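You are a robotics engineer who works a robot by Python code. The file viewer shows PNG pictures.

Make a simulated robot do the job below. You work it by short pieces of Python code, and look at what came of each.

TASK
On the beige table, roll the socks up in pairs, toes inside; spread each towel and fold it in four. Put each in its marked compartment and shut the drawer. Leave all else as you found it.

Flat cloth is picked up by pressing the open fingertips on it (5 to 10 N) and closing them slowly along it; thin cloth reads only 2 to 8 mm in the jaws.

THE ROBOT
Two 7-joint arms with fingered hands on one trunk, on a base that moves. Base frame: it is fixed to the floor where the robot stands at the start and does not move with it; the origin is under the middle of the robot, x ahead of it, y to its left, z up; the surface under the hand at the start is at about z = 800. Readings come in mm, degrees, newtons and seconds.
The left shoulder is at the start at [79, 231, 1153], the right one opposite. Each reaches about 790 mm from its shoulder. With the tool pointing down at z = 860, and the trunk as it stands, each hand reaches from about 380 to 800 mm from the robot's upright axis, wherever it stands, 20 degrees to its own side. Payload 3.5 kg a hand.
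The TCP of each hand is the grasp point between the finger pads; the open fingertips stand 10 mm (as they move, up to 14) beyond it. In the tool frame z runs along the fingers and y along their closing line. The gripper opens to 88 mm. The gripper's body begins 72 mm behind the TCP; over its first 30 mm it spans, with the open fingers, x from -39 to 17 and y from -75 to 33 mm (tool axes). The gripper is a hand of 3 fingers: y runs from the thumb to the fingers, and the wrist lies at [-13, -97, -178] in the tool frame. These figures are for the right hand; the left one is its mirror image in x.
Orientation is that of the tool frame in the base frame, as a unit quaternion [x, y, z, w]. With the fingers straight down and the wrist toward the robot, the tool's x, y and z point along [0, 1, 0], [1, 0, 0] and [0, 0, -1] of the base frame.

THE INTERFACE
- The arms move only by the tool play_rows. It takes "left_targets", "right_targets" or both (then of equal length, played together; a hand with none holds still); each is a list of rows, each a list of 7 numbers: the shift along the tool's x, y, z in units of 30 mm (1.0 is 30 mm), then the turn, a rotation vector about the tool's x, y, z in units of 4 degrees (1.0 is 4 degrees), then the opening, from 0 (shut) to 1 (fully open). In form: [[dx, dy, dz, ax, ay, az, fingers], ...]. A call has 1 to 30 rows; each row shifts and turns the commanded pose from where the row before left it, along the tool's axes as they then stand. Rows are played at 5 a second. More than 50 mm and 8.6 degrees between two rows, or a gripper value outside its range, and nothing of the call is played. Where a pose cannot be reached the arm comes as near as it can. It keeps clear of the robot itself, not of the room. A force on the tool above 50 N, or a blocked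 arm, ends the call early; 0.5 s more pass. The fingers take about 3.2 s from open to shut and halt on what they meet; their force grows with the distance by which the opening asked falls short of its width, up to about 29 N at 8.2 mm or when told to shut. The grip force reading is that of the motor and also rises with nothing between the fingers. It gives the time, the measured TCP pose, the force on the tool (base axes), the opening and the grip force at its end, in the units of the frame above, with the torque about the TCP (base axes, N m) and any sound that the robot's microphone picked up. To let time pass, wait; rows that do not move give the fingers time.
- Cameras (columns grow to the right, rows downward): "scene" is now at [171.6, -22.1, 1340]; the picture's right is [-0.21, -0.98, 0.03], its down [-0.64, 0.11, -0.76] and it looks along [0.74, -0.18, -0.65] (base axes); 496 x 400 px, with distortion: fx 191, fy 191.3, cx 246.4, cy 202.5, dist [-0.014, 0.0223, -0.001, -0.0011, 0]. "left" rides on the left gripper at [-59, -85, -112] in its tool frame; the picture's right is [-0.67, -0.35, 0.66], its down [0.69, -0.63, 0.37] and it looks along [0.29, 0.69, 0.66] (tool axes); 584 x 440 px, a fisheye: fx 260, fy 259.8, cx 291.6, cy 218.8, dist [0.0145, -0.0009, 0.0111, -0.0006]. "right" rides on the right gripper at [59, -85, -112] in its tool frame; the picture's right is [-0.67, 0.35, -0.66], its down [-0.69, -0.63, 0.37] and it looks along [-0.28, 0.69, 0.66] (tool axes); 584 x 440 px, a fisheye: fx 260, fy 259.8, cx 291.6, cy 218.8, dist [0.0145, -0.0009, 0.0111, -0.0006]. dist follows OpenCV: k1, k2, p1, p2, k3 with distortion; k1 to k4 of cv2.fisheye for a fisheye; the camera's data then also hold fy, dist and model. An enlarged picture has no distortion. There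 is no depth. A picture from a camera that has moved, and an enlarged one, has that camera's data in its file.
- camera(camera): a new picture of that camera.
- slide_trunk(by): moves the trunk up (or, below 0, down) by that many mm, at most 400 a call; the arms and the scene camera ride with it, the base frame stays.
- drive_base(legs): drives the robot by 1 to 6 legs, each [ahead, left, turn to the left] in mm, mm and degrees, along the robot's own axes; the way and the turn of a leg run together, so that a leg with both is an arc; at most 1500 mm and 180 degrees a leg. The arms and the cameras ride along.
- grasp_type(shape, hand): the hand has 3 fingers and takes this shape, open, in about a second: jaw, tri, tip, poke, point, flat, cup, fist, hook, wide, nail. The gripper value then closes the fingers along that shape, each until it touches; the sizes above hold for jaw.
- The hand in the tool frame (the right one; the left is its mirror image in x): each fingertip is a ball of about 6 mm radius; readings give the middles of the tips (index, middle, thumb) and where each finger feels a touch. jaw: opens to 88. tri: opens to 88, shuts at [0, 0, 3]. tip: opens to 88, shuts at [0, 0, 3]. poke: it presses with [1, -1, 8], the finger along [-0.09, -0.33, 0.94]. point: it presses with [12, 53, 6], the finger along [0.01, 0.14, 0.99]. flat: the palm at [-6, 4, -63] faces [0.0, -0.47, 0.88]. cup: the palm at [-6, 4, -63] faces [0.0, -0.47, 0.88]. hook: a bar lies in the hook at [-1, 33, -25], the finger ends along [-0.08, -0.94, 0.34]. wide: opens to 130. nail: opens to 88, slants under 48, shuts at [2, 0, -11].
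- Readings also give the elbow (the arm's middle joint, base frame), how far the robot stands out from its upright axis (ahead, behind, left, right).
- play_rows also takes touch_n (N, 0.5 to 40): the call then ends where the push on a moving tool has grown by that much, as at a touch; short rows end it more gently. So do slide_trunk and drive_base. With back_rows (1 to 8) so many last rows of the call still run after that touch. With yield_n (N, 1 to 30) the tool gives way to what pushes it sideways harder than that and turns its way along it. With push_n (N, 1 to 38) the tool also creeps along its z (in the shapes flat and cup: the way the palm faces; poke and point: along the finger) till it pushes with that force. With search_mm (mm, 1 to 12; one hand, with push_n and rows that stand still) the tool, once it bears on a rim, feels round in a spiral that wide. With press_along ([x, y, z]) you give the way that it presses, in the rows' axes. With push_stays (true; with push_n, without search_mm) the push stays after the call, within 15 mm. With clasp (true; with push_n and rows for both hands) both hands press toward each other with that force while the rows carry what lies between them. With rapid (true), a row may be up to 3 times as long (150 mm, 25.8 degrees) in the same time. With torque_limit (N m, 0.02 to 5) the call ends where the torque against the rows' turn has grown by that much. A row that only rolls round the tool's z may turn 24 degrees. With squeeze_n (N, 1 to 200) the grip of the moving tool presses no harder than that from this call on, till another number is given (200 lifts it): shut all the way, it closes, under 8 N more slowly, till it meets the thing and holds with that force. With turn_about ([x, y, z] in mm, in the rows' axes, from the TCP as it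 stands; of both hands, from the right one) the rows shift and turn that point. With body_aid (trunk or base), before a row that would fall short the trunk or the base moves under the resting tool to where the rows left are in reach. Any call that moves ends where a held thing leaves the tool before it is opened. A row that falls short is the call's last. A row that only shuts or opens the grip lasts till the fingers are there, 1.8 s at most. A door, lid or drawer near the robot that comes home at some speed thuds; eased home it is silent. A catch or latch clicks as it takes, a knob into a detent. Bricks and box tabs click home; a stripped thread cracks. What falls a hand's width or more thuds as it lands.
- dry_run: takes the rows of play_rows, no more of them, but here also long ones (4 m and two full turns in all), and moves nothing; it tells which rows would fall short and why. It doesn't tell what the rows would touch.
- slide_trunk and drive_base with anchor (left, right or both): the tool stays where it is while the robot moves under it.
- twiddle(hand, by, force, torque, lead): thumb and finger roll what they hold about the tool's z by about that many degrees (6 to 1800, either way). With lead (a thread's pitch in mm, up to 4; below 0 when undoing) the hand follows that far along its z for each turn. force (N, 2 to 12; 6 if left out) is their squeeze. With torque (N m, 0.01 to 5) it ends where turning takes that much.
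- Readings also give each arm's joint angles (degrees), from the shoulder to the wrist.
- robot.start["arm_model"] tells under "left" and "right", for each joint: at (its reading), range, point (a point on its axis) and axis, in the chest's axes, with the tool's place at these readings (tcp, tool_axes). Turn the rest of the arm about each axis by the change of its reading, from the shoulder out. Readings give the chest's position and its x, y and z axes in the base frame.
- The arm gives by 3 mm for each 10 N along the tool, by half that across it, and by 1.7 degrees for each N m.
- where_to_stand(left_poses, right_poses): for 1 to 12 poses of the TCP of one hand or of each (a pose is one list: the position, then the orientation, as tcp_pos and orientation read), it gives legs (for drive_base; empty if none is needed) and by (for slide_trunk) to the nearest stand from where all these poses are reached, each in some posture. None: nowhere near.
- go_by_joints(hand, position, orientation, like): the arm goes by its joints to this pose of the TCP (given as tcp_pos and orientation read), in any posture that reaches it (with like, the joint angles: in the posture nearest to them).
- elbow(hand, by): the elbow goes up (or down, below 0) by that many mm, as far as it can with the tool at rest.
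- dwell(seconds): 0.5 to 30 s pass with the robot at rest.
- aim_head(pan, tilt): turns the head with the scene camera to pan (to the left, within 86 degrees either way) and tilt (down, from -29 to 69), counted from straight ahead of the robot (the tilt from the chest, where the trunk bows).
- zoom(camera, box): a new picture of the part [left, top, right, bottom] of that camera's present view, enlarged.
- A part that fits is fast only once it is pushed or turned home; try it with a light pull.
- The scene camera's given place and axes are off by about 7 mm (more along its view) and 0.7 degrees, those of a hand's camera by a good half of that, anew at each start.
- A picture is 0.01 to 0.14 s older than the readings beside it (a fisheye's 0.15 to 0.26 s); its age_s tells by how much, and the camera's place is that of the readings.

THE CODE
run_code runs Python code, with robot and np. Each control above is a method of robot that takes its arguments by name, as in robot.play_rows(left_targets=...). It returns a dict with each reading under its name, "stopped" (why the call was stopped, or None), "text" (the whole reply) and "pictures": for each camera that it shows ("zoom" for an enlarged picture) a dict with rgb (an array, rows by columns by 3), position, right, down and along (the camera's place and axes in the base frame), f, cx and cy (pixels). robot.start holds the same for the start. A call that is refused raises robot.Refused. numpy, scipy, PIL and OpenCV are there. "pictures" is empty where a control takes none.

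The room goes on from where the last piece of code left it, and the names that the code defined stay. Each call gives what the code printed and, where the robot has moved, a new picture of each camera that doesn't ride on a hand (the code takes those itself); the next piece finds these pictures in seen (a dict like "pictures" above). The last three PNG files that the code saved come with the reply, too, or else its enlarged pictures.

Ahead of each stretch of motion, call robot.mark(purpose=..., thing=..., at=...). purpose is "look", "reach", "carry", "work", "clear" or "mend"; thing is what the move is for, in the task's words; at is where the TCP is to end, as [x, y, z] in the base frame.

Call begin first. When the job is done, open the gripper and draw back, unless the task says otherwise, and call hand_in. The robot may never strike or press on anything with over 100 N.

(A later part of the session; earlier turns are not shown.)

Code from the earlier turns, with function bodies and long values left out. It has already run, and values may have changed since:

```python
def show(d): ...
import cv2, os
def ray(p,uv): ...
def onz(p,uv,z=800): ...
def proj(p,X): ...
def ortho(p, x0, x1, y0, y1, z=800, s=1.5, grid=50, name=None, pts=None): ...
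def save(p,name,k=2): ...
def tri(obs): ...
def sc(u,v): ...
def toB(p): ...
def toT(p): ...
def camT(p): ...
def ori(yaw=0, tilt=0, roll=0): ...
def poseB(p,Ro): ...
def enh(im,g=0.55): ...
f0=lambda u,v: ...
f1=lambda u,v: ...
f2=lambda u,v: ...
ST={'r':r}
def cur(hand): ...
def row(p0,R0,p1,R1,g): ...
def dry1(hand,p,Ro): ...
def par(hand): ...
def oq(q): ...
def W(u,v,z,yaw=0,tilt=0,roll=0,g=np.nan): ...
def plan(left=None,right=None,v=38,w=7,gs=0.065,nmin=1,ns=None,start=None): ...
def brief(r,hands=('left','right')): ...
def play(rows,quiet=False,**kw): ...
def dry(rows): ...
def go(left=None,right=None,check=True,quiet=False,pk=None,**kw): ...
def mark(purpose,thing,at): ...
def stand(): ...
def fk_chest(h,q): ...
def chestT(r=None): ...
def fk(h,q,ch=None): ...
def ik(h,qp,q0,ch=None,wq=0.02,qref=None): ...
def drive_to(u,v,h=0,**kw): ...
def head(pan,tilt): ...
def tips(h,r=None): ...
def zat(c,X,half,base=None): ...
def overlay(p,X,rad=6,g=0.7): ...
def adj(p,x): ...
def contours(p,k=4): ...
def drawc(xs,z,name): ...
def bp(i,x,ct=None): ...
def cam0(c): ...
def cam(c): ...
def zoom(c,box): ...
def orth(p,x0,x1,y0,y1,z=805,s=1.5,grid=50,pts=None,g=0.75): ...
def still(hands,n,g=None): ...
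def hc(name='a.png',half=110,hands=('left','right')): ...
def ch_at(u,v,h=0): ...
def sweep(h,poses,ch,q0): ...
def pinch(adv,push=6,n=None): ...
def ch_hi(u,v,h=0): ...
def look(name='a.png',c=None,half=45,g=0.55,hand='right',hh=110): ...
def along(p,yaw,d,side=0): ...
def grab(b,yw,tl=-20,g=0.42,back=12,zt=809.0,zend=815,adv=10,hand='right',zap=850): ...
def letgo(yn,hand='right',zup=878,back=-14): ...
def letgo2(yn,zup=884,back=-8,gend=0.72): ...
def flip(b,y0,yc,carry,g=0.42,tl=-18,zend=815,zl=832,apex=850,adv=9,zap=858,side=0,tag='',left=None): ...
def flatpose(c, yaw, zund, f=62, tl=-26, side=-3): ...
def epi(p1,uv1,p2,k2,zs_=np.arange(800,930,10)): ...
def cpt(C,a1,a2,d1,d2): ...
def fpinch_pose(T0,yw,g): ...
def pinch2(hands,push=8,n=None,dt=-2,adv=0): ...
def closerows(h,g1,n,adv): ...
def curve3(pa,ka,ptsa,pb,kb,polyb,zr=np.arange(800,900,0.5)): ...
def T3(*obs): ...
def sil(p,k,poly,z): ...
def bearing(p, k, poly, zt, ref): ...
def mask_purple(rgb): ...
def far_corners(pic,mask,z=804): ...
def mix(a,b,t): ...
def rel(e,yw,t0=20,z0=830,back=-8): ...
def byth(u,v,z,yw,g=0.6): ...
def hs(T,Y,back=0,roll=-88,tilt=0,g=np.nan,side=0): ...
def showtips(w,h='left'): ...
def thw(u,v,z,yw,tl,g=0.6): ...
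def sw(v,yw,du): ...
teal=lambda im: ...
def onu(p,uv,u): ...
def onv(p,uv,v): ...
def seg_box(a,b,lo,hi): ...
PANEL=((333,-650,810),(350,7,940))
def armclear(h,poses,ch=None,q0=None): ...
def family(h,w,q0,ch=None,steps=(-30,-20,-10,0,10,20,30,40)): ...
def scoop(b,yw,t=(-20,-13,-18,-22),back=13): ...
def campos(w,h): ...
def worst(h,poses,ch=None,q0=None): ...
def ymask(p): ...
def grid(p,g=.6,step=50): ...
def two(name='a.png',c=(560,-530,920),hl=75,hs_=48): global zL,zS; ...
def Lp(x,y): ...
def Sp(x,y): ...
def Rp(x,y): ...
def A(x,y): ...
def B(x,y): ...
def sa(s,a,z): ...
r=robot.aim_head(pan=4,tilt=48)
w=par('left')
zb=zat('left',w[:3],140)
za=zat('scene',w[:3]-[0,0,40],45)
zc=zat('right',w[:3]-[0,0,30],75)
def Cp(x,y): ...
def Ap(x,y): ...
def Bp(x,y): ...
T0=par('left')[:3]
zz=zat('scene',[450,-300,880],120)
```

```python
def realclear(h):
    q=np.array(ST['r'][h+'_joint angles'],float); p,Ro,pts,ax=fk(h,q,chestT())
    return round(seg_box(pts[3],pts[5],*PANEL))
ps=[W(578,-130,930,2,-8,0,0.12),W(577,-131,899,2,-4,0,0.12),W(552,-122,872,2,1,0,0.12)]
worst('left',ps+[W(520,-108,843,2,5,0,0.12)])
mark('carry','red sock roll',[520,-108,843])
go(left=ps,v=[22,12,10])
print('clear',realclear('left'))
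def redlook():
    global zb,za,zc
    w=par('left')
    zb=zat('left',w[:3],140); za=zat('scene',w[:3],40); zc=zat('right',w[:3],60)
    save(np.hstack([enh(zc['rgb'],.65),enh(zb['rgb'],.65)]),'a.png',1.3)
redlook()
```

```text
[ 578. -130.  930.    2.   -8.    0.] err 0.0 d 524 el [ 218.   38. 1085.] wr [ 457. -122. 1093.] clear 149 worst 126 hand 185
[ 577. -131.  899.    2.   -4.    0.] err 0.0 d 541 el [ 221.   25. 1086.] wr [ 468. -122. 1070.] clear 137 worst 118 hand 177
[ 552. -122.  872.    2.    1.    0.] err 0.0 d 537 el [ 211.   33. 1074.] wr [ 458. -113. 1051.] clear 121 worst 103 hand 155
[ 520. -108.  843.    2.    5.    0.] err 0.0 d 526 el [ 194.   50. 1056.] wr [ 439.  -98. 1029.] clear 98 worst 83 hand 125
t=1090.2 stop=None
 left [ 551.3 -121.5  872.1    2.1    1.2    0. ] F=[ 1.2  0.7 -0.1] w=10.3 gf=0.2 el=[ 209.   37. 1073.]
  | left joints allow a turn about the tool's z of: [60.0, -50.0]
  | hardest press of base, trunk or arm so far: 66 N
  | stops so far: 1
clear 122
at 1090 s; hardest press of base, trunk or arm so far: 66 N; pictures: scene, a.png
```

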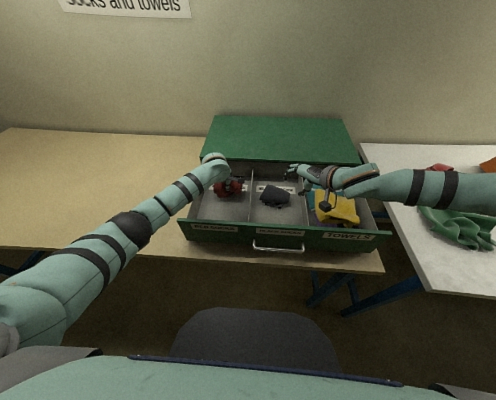

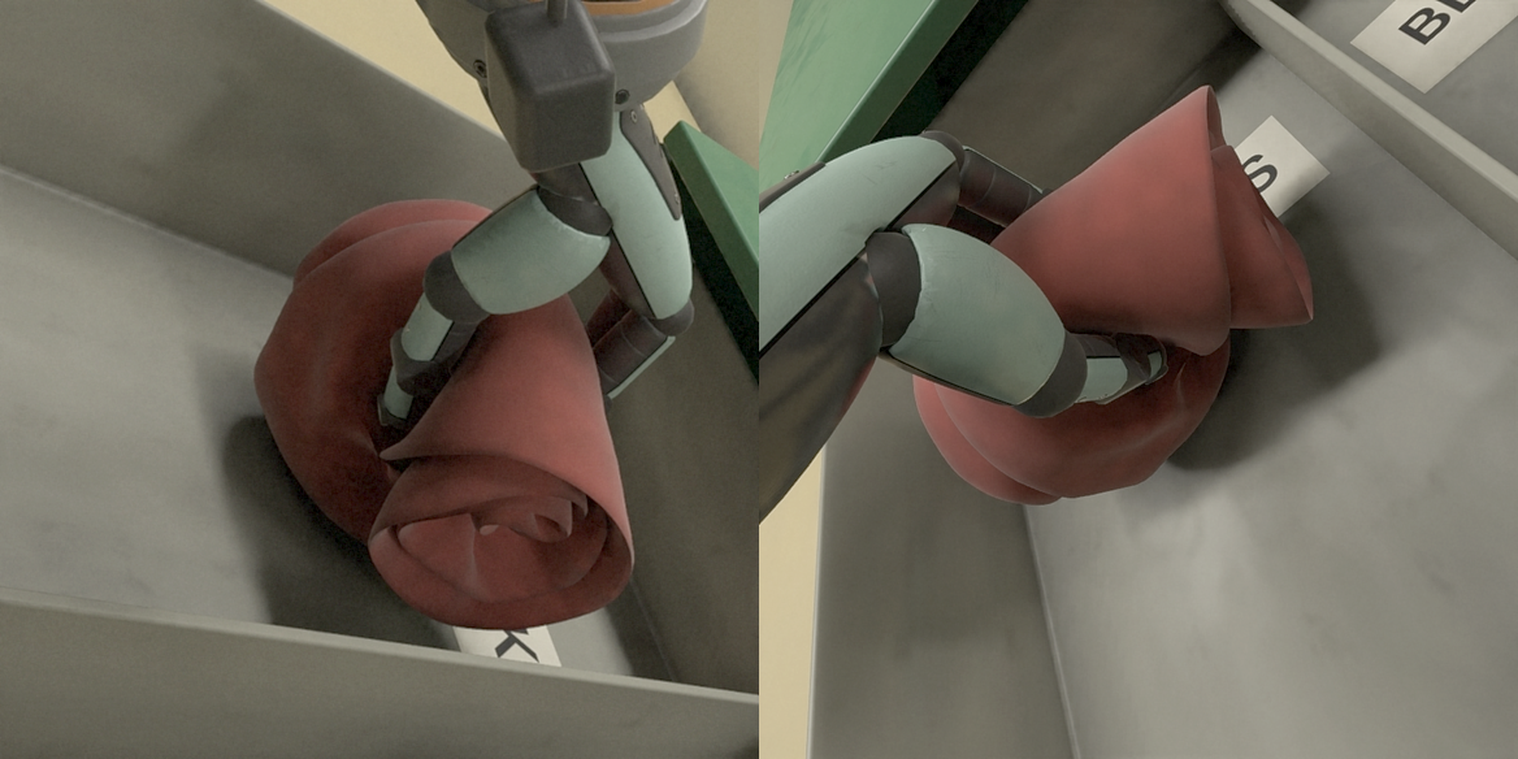

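```python
go(left=[W(530,-113,856,2,4,0,0.12),W(508,-105,843,2,5,0,0.12)],v=9)
print('clear',realclear('left'))
redlook()
zq=zat('scene',[520,-110,850],35); save(enh(zq['rgb'],.65),'b.png',1.8)
```

```text
t=1092.3 stop=None
 left [ 509.  -105.   843.2    2.2    4.6    0. ] F=[0.3 1.3 1.7] w=10.3 gf=0.7 el=[ 183.   61. 1049.]
  | left joints allow a turn about the tool's z of: [70.0, -70.0]
  | hardest press of base, trunk or arm so far: 66 N
  | stops so far: 1
clear 96
at 1092 s; hardest press of base, trunk or arm so far: 66 N; pictures: scene, a.png, b.png
```

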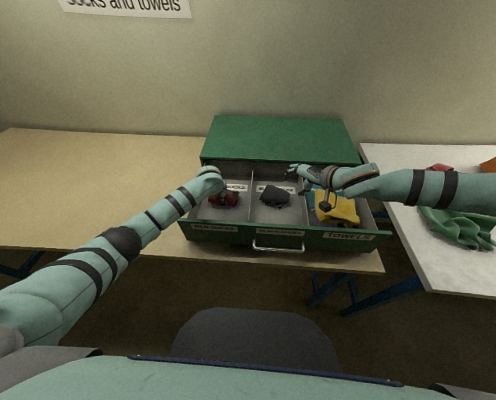

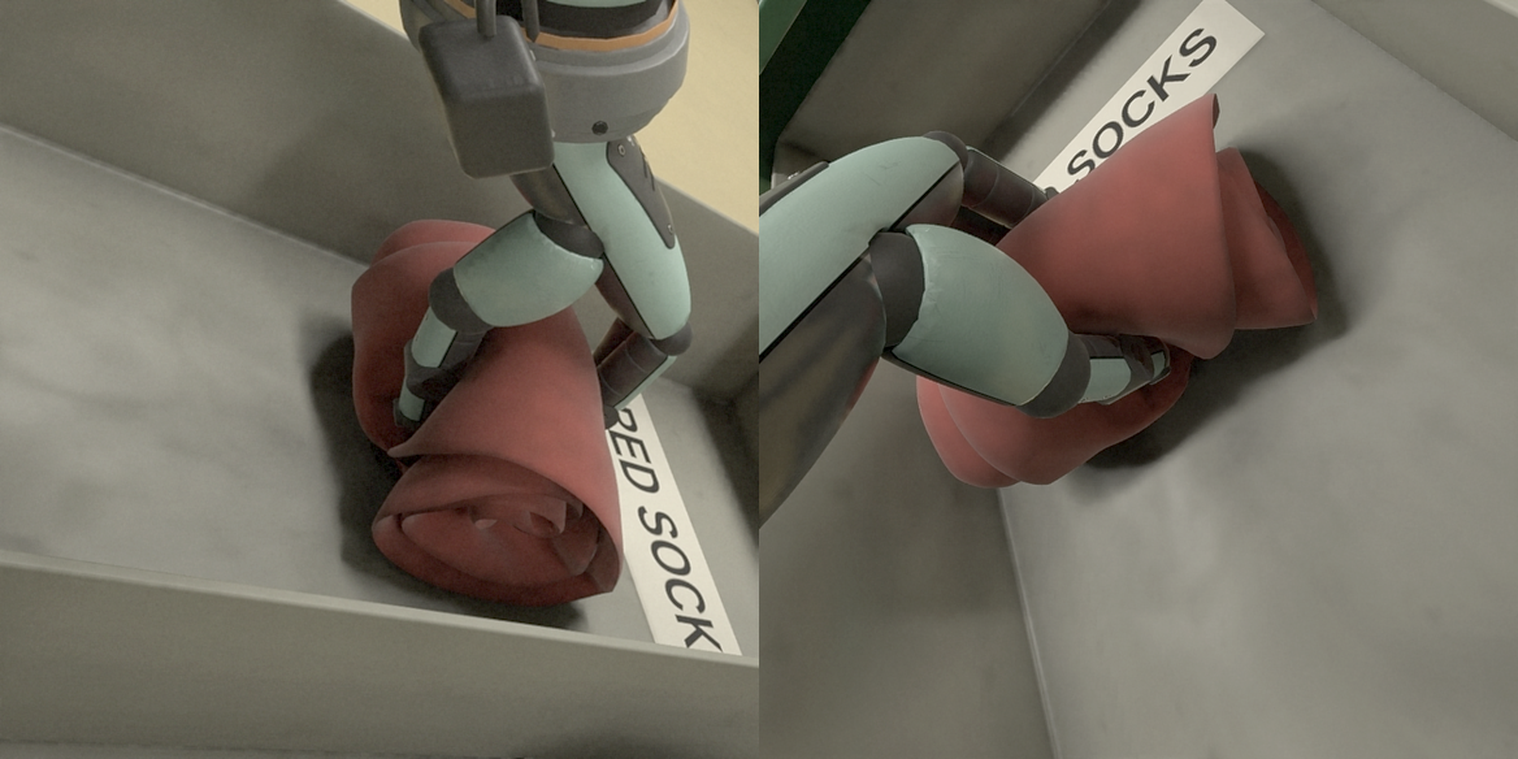

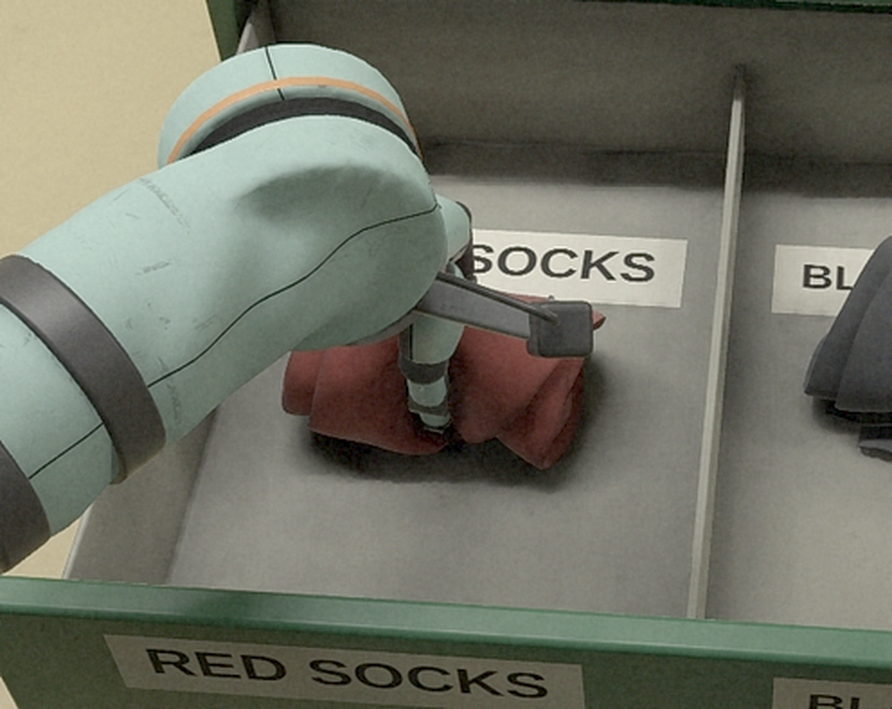

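```python
mark('clear','red sock roll',[508,-105,851])
go(left=[W(508,-105,845,2,3,0,0.4),W(508,-105,851,2,1,0,0.95)],gs=0.06)
print('clear',realclear('left'))
redlook()
```

```text
t=1095.8 stop=None
 left [ 507.9 -105.2  850.7    1.8    1.    -0.1] F=[-0.3  1.3  0.5] w=79.2 gf=0.1 el=[ 175.   70. 1044.]
  | left joints allow a turn about the tool's z of: [80.0, -80.0]
  | hardest press of base, trunk or arm so far: 66 N
  | stops so far: 1
clear 95
at 1096 s; hardest press of base, trunk or arm so far: 66 N; pictures: scene, a.png
```

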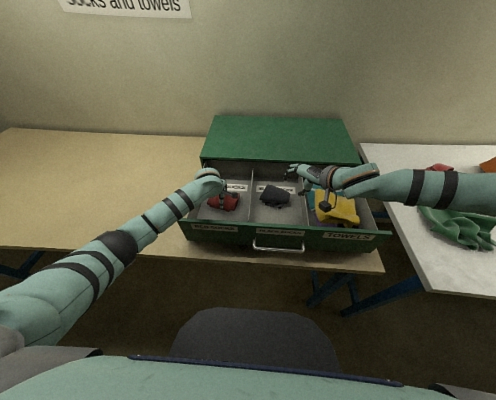

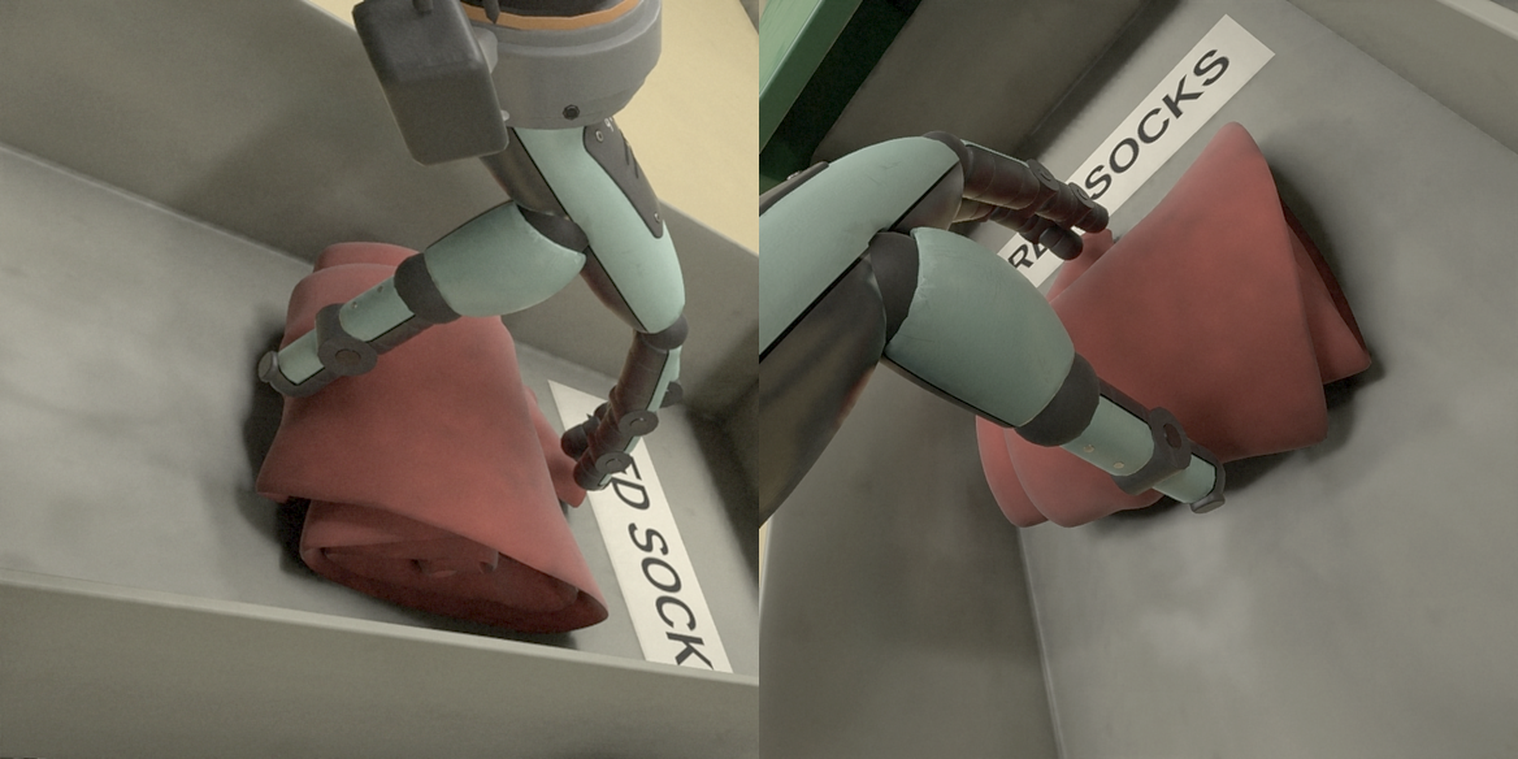

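```python
mark('work','red sock roll (roll it over its cuffs)',[540,-103,866])
go(left=[W(524,-104,855,2,1,0,0.97),W(544,-102,864,2,1,0,0.97)],v=7)
redlook()
```

```text
t=1097.2 stop=None
 left [ 543.8 -102.8  863.9    1.8    1.1   -0.1] F=[-1.9  1.1  0.3] w=80.7 gf=0.1 el=[ 199.   53. 1065.]
  | left joints allow a turn about the tool's z of: [70.0, -60.0]
  | hardest press of base, trunk or arm so far: 66 N
  | stops so far: 1
at 1097 s; hardest press of base, trunk or arm so far: 66 N; pictures: scene, a.png
```

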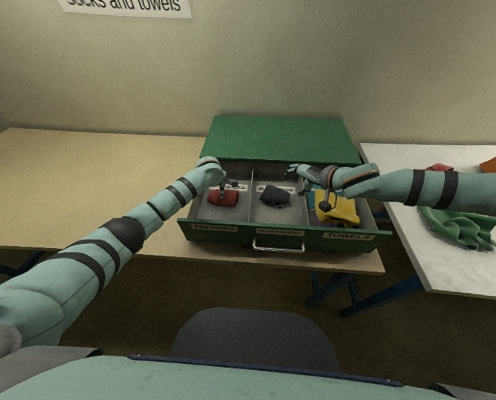

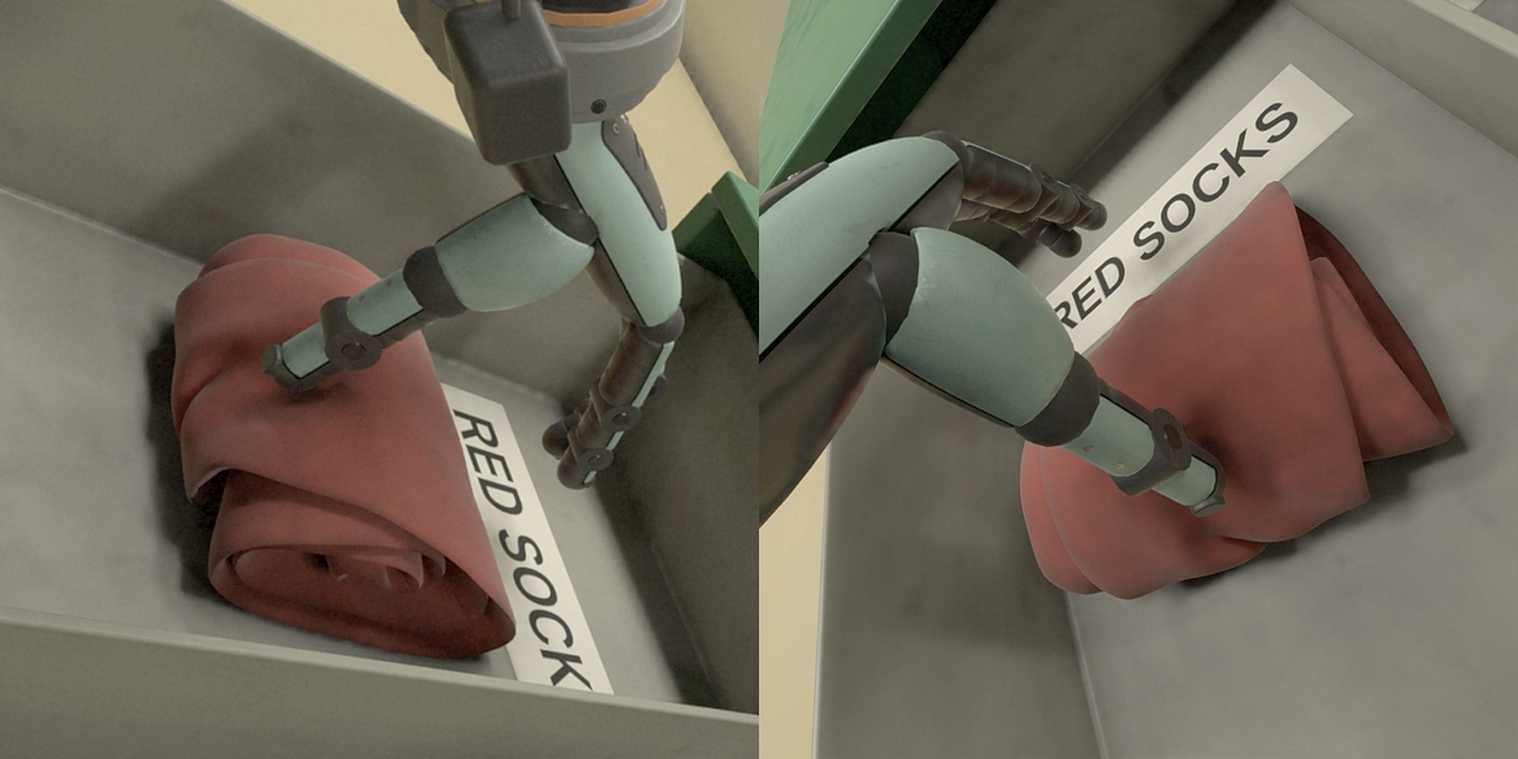

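```python
print(onz(zz,np.array([[590,686],[760,694],[675,690]])/2.6,862.5).round(1))
wh=hs((297,-323,862.5),0,-5,roll=0,tilt=-28,g=0.34); print(wh)
L=[W(548,-102,890,2,0,0,0.97),W(520,-70,975,-4,-8,0,0.97),W(450,30,1030,-22,-18,0,0.97),W(400,90,1030,-32,-22,0,0.97)]
Rr=[par('right'),W(400,-345,1012,30,-24,0,0.55),W(305,-328,985,8,-28,0,0.42),W(282,-323,912,0,-28,0,0.34)]
print(dry(plan(left=L,right=Rr)))
worst('right',Rr[1:]+[wh]); print([showtips(x,'right').tolist() for x in Rr[2:]+[wh]])
```

```text
[[ 294.5 -258.3  862.5]
 [ 297.5 -386.5  862.5]
 [ 296.  -322.7  862.5]]
[ 299.3 -323.   858.1    0.   -28.     0.     0.3]
(True, 'every row is in reach')
[ 400. -345. 1012.   30.  -24.    0.] err 0.0 d 319 el [ 178. -704. 1188.] wr [ 267. -436. 1135.] clear 206 worst 192 hand 138
[ 305. -328.  985.    8.  -28.    0.] err 0.0 d 259 el [ 120. -643. 1032.] wr [ 139. -364. 1097.] clear 232 worst 218 hand 148
[ 282. -323.  912.    0.  -28.    0.] err 0.0 d 307 el [  85. -620.  997.] wr [ 113. -336. 1024.] clear 235 worst 198 hand 133
[ 299. -323.  858.    0.  -28.    0.] err 0.0 d 355 el [  93. -619. 1000.] wr [ 130. -336.  970.] clear 205 worst 184 hand 111
[[[326.9, -319.9, 994.3], [329.1, -333.7, 993.8], [284.5, -330.9, 971.7]], [[301.7, -318.0, 919.6], [301.9, -332.0, 919.2], [264.4, -323.0, 900.4]], [[319.0, -318.0, 865.7], [319.3, -332.0, 865.3], [281.8, -323.0, 846.5]]]
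at 1097 s; hardest press of base, trunk or arm so far: 66 N; pictures: scene
```

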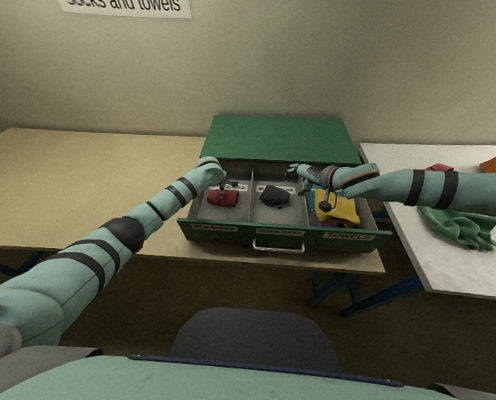

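```python
Rr=[par('right'),W(400,-345,1005,30,-24,0,0.55),W(300,-328,975,8,-26,0,0.42),W(281,-323,915,0,-28,0,0.34)]
mark('reach','drawer handle',wh)
go(left=L,right=Rr,v=[14,28,28,20])
zz=zat('scene',[500,-320,860],100); save(enh(zz['rgb'],.7),'a.png',2.8)
zb=zat('left',[510,-110,845],75); zc=zat('right',[297,-323,862],120)
save(np.hstack([enh(zb['rgb'],.65),enh(zc['rgb'],.7)]),'b.png',1.3)
```

```text
t=1101.4 stop=None
 left [ 398.5   89.5 1030.8  -31.6  -22.     0.1] F=[-0.2  0.6  1.3] w=80.7 gf=0.1 el=[  -1.  276. 1160.]
 right [ 280.9 -323.2  915.2   -0.1  -28.1   -0.3] F=[ 0.5  0.2 -0.2] w=29.5 gf=0.0 el=[ 107. -623. 1011.]
  | left joints allow a turn about the tool's z of: [240.0, 0.0]
  | right joints allow a turn about the tool's z of: [70.0, -180.0]
  | hardest press of base, trunk or arm so far: 66 N
  | stops so far: 1
at 1101 s; hardest press of base, trunk or arm so far: 66 N; pictures: scene, a.png, b.png
```

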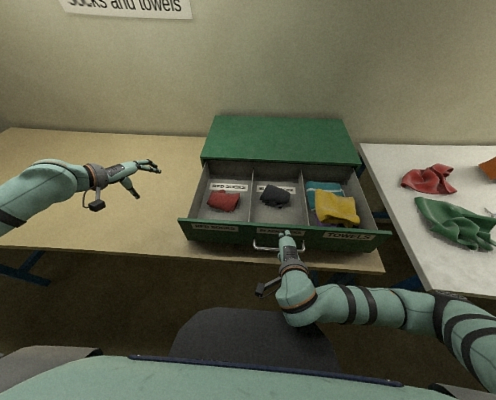

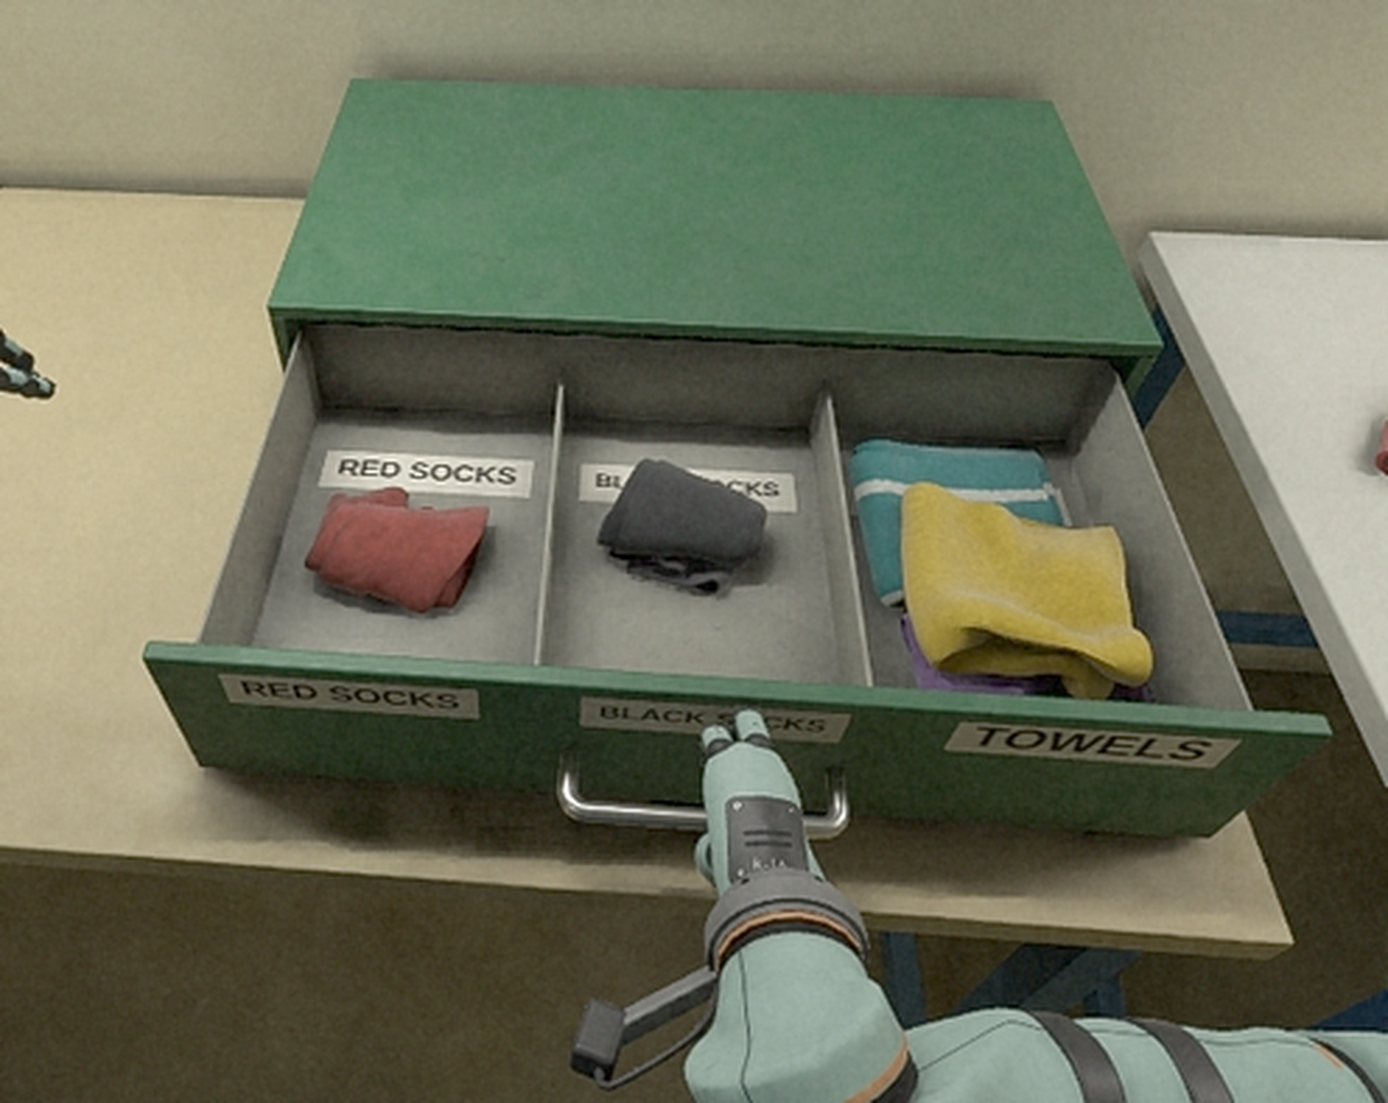

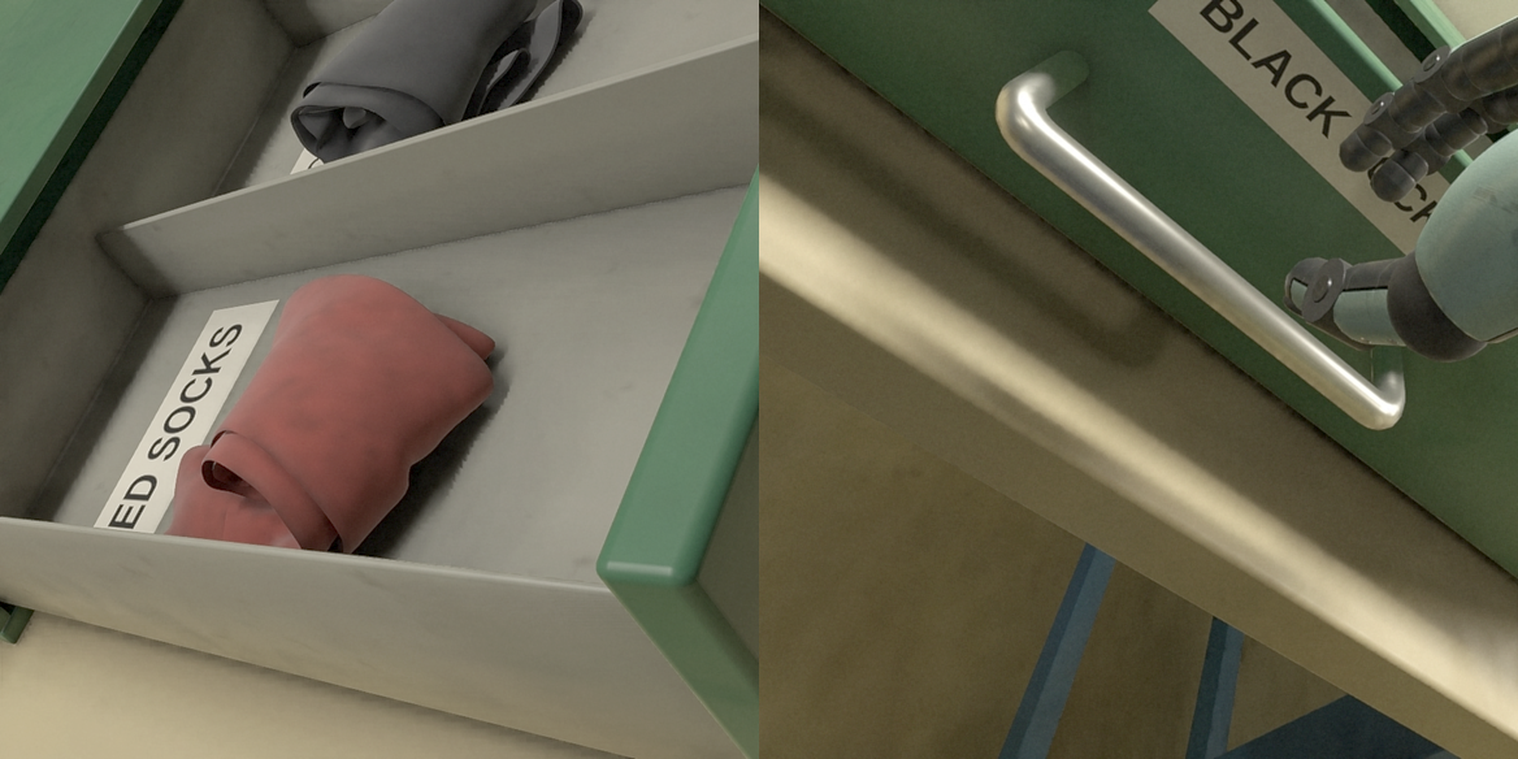

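```python
P=np.array([[1060-759,158],[1340-759,380]])/1.3
X=onz(zc,P,862.5); print(X.round(1))
ub=float(np.interp(323,-X[:,1],X[:,0])); print(ub)
assert abs(ub-296)<5
ub=(ub+296)/2
wh=hs((ub,-323,862.5),0,-5,roll=0,tilt=-28,g=0.34)
mark('reach','drawer handle',wh)
r=go(right=[W(wh[0]-6,-323,884,0,-28,0,0.34),wh],v=[16,11])
r=play(still(['right'],2,0.0),squeeze_n=14)
zc=zat('right',[297,-323,862],120); save(enh(zc['rgb'],.7),'a.png',1.3)
```

```text
[[ 294.6 -261.3  862.5]
 [ 295.5 -378.1  862.5]]
295.04930531975384
t=1102.7 stop=None
 right [ 297.6 -322.6  857.5    0.   -28.     0.1] F=[ 1.4 -0.4 -0.4] w=29.5 gf=0.0 el=[ 114. -620. 1014.]
  | right joints allow a turn about the tool's z of: [70.0, -190.0]
  | hardest press of base, trunk or arm so far: 66 N
  | stops so far: 1
t=1104.6 stop=None
 right [ 299.2 -324.2  855.7   -0.2  -27.9    0.2] F=[ 4.3 -2.5 -0.3] w=2.6 gf=13.9 el=[ 114. -620. 1014.]
  | left_mean force: [-0.21, 0.69, 1.26]
  | right_mean force: [2.24, -1.1, -0.17]
  | right_touch: [[10.6, 2.8, -3.8], [-8.7, 0.4, -1.5], [1.4, -7.4, -5.4]]
  | right joints allow a turn about the tool's z of: [70.0, -190.0]
  | hardest press of base, trunk or arm so far: 66 N
  | stops so far: 1
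at 1105 s; hardest press of base, trunk or arm so far: 66 N; pictures: scene, a.png
```

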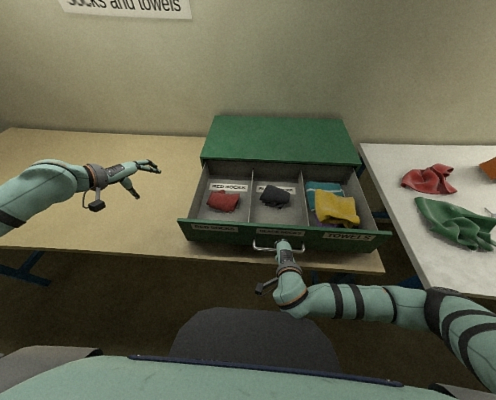

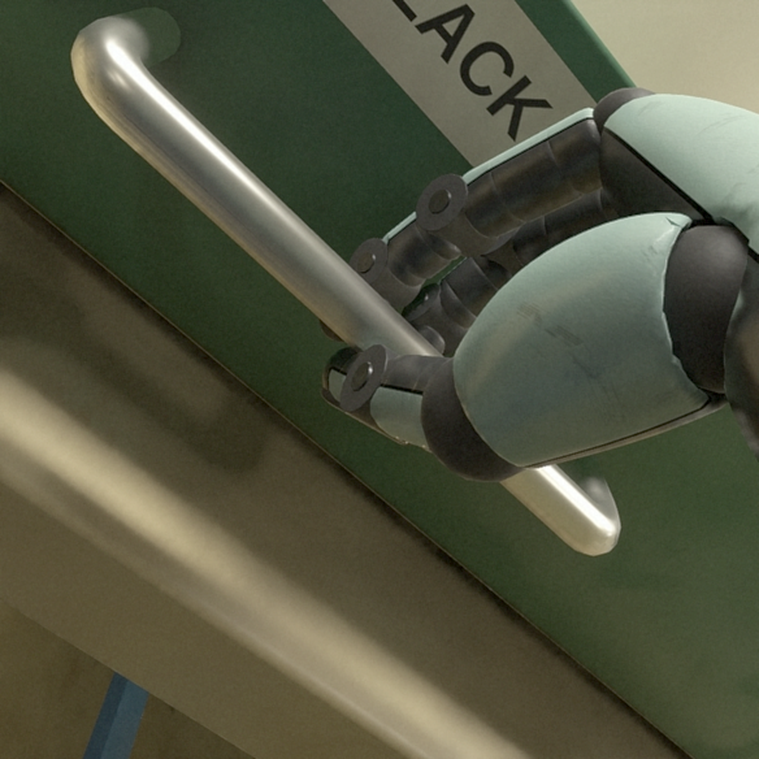

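```python
w=par('right'); Rm=oq(w); d=Rm.inv().apply([1,0,0])
steps=[3,7,11,14]+[16]*13+[13,10,7,5,4]
print(sum(steps))
rows={'right':[[*(d*s/30),0,0,0,0.0] for s in steps]}
print(dry({'right':rows['right']+[[*(d*28/30),0,0,0,0.0]]}))
mark('work','drawer (shut it)',w[:3]+[303,0,0])
r=play(rows)
zz=zat('scene',[640,-320,880],90); save(enh(zz['rgb'],.7),'a.png',2.4)
```

```text
282
(True, 'every row is in reach')
t=1109.4 stop=None
 right [ 580.  -323.2  854.9   -0.1  -28.     0.3] F=[-2.6 -5.  -2.6] w=1.1 gf=13.6 el=[ 234. -524. 1100.]
  | right_touch: [[4.8, 3.4, -5.8], [-10.3, 1.7, -4.1], [0.8, -6.9, -6.0]]
  | right joints allow a turn about the tool's z of: [60.0, -90.0]
  | hardest press of base, trunk or arm so far: 66 N
  | stops so far: 1
at 1110 s; hardest press of base, trunk or arm so far: 66 N; pictures: scene, a.png
```

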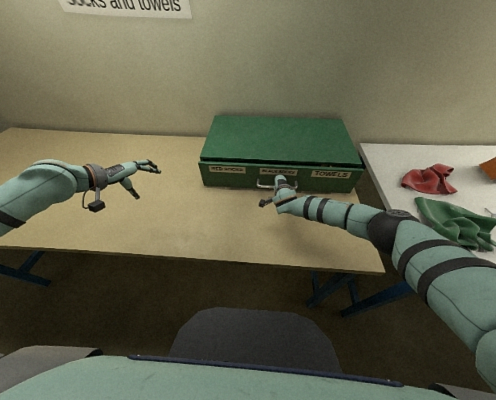

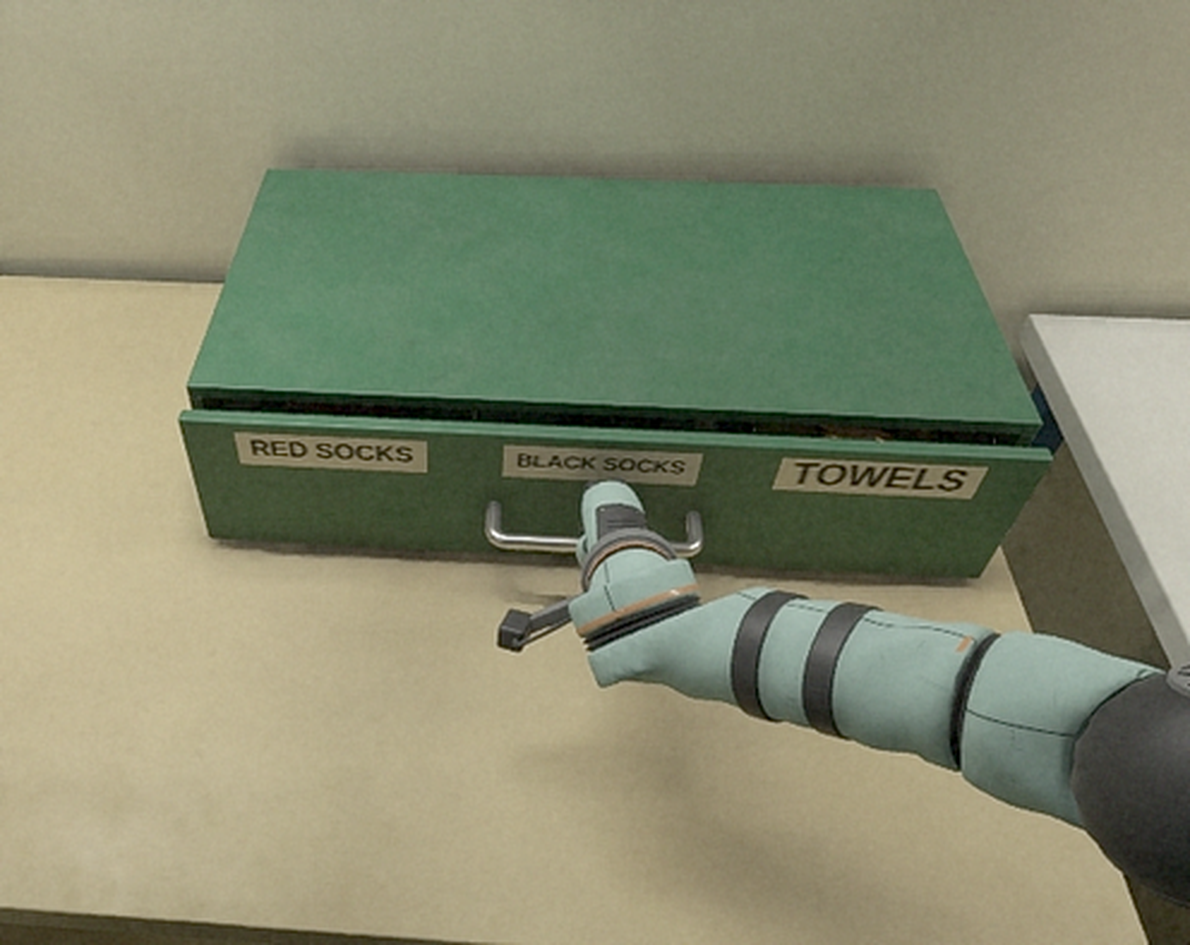

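```python
rows={'right':[[*(d*s/30),0,0,0,0.0] for s in [4,4,4,3,3,2,2,2,2,2,2]]}
r=play(rows,touch_n=8)
zz=zat('scene',[640,-320,880],90); save(enh(zz['rgb'],.7),'a.png',2.4)
```

```text
t=1112.3 stop=stopped in row 11 (right hand): the force on the tool changed by as much as was asked; the commanded pose now lies on the row's line, as far along as the tool got
 right [ 604.  -322.3  854.4    0.1  -28.1    0.5] F=[-5.9 -4.5 -3.1] w=2.2 gf=14.3 el=[ 238. -499. 1103.]
  | right_touch: [[5.2, 1.3, -4.4], [-6.7, -0.4, -2.0], [-0.5, -7.4, -6.4]]
  | right joints allow a turn about the tool's z of: [40.0, -70.0]
  | heard: thud
  | hardest press of base, trunk or arm so far: 66 N
  | stops so far: 1
  | stopped in row 11 (right hand): the force on the tool changed by as much as was asked; the commanded pose now lies on the row's line, as far along as the tool got
at 1112 s; hardest press of base, trunk or arm so far: 66 N; pictures: scene, a.png
```

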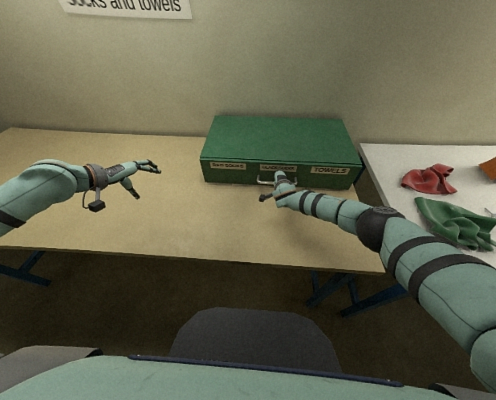

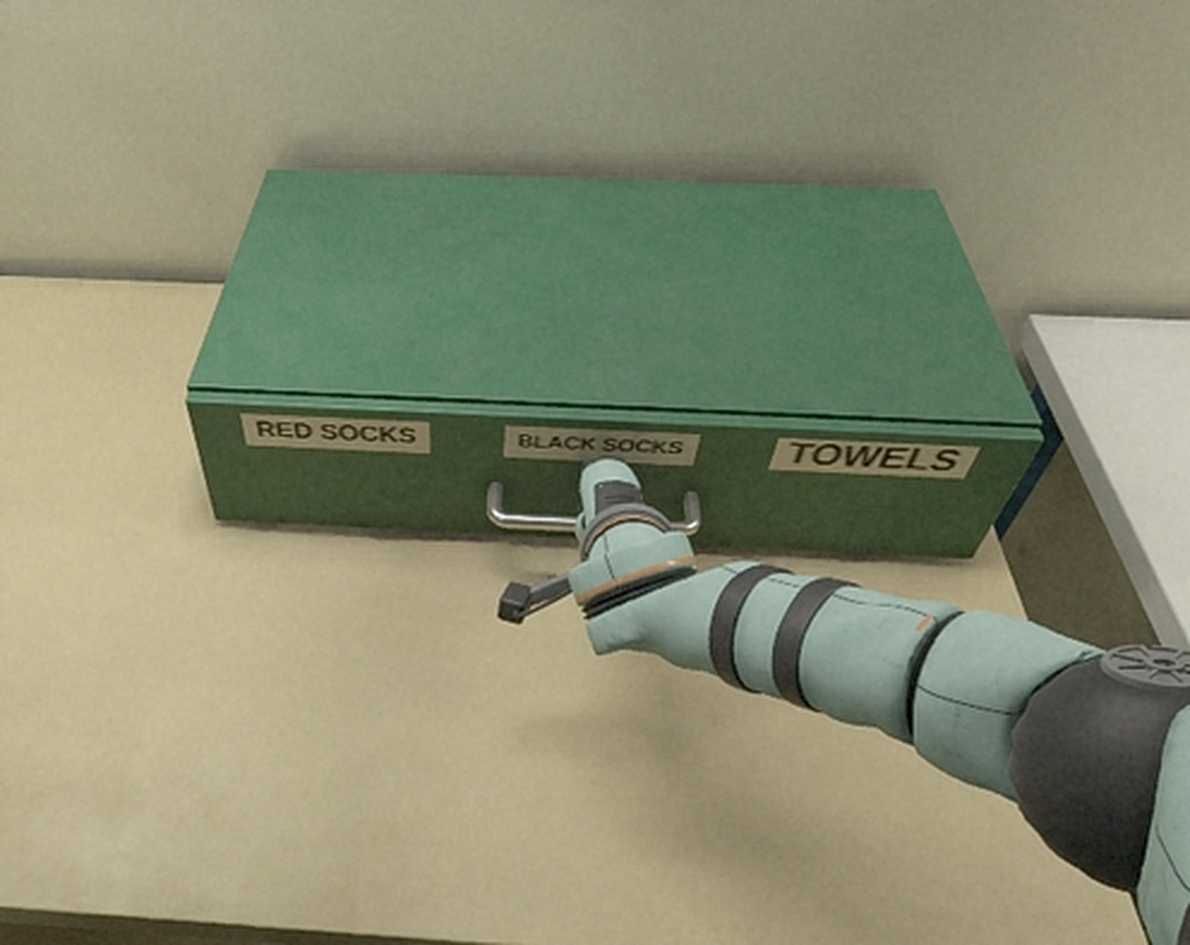

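```python
w=par('right')
mark('clear','drawer handle',[430,-420,1010])
a=W(601.5,-322.5,856,0,-28,0,0.34)
b=a+[-20,0,45,0,0,0,0]
go(right=[a,b,W(520,-350,965,4,-26,0,0.7),W(430,-420,1010,10,-24,0,1.0)],v=[10,14,28,28],gs=0.07,pk=dict(squeeze_n=200))
p=cam('scene'); save(enh(p['rgb'],0.7),'a.png',2.2)
zz=zat('scene',[640,-320,880],70); save(enh(zz['rgb'],.7),'b.png',2.4)
zb=zat('left',[645,5,900],45); save(enh(zb['rgb'],.7),'c.png',1.3)
```

```text
t=1117.3 stop=None
 right [ 431.1 -417.6 1014.4    9.6  -23.8   -0.2] F=[ 1.1 -1.1 -1.4] w=81.0 gf=0.1 el=[ 167. -717. 1204.]
  | right joints allow a turn about the tool's z of: [100.0, -320.0]
  | hardest press of base, trunk or arm so far: 66 N
  | stops so far: 1
at 1119 s; hardest press of base, trunk or arm so far: 66 N; pictures: scene, a.png, b.png, c.png
```

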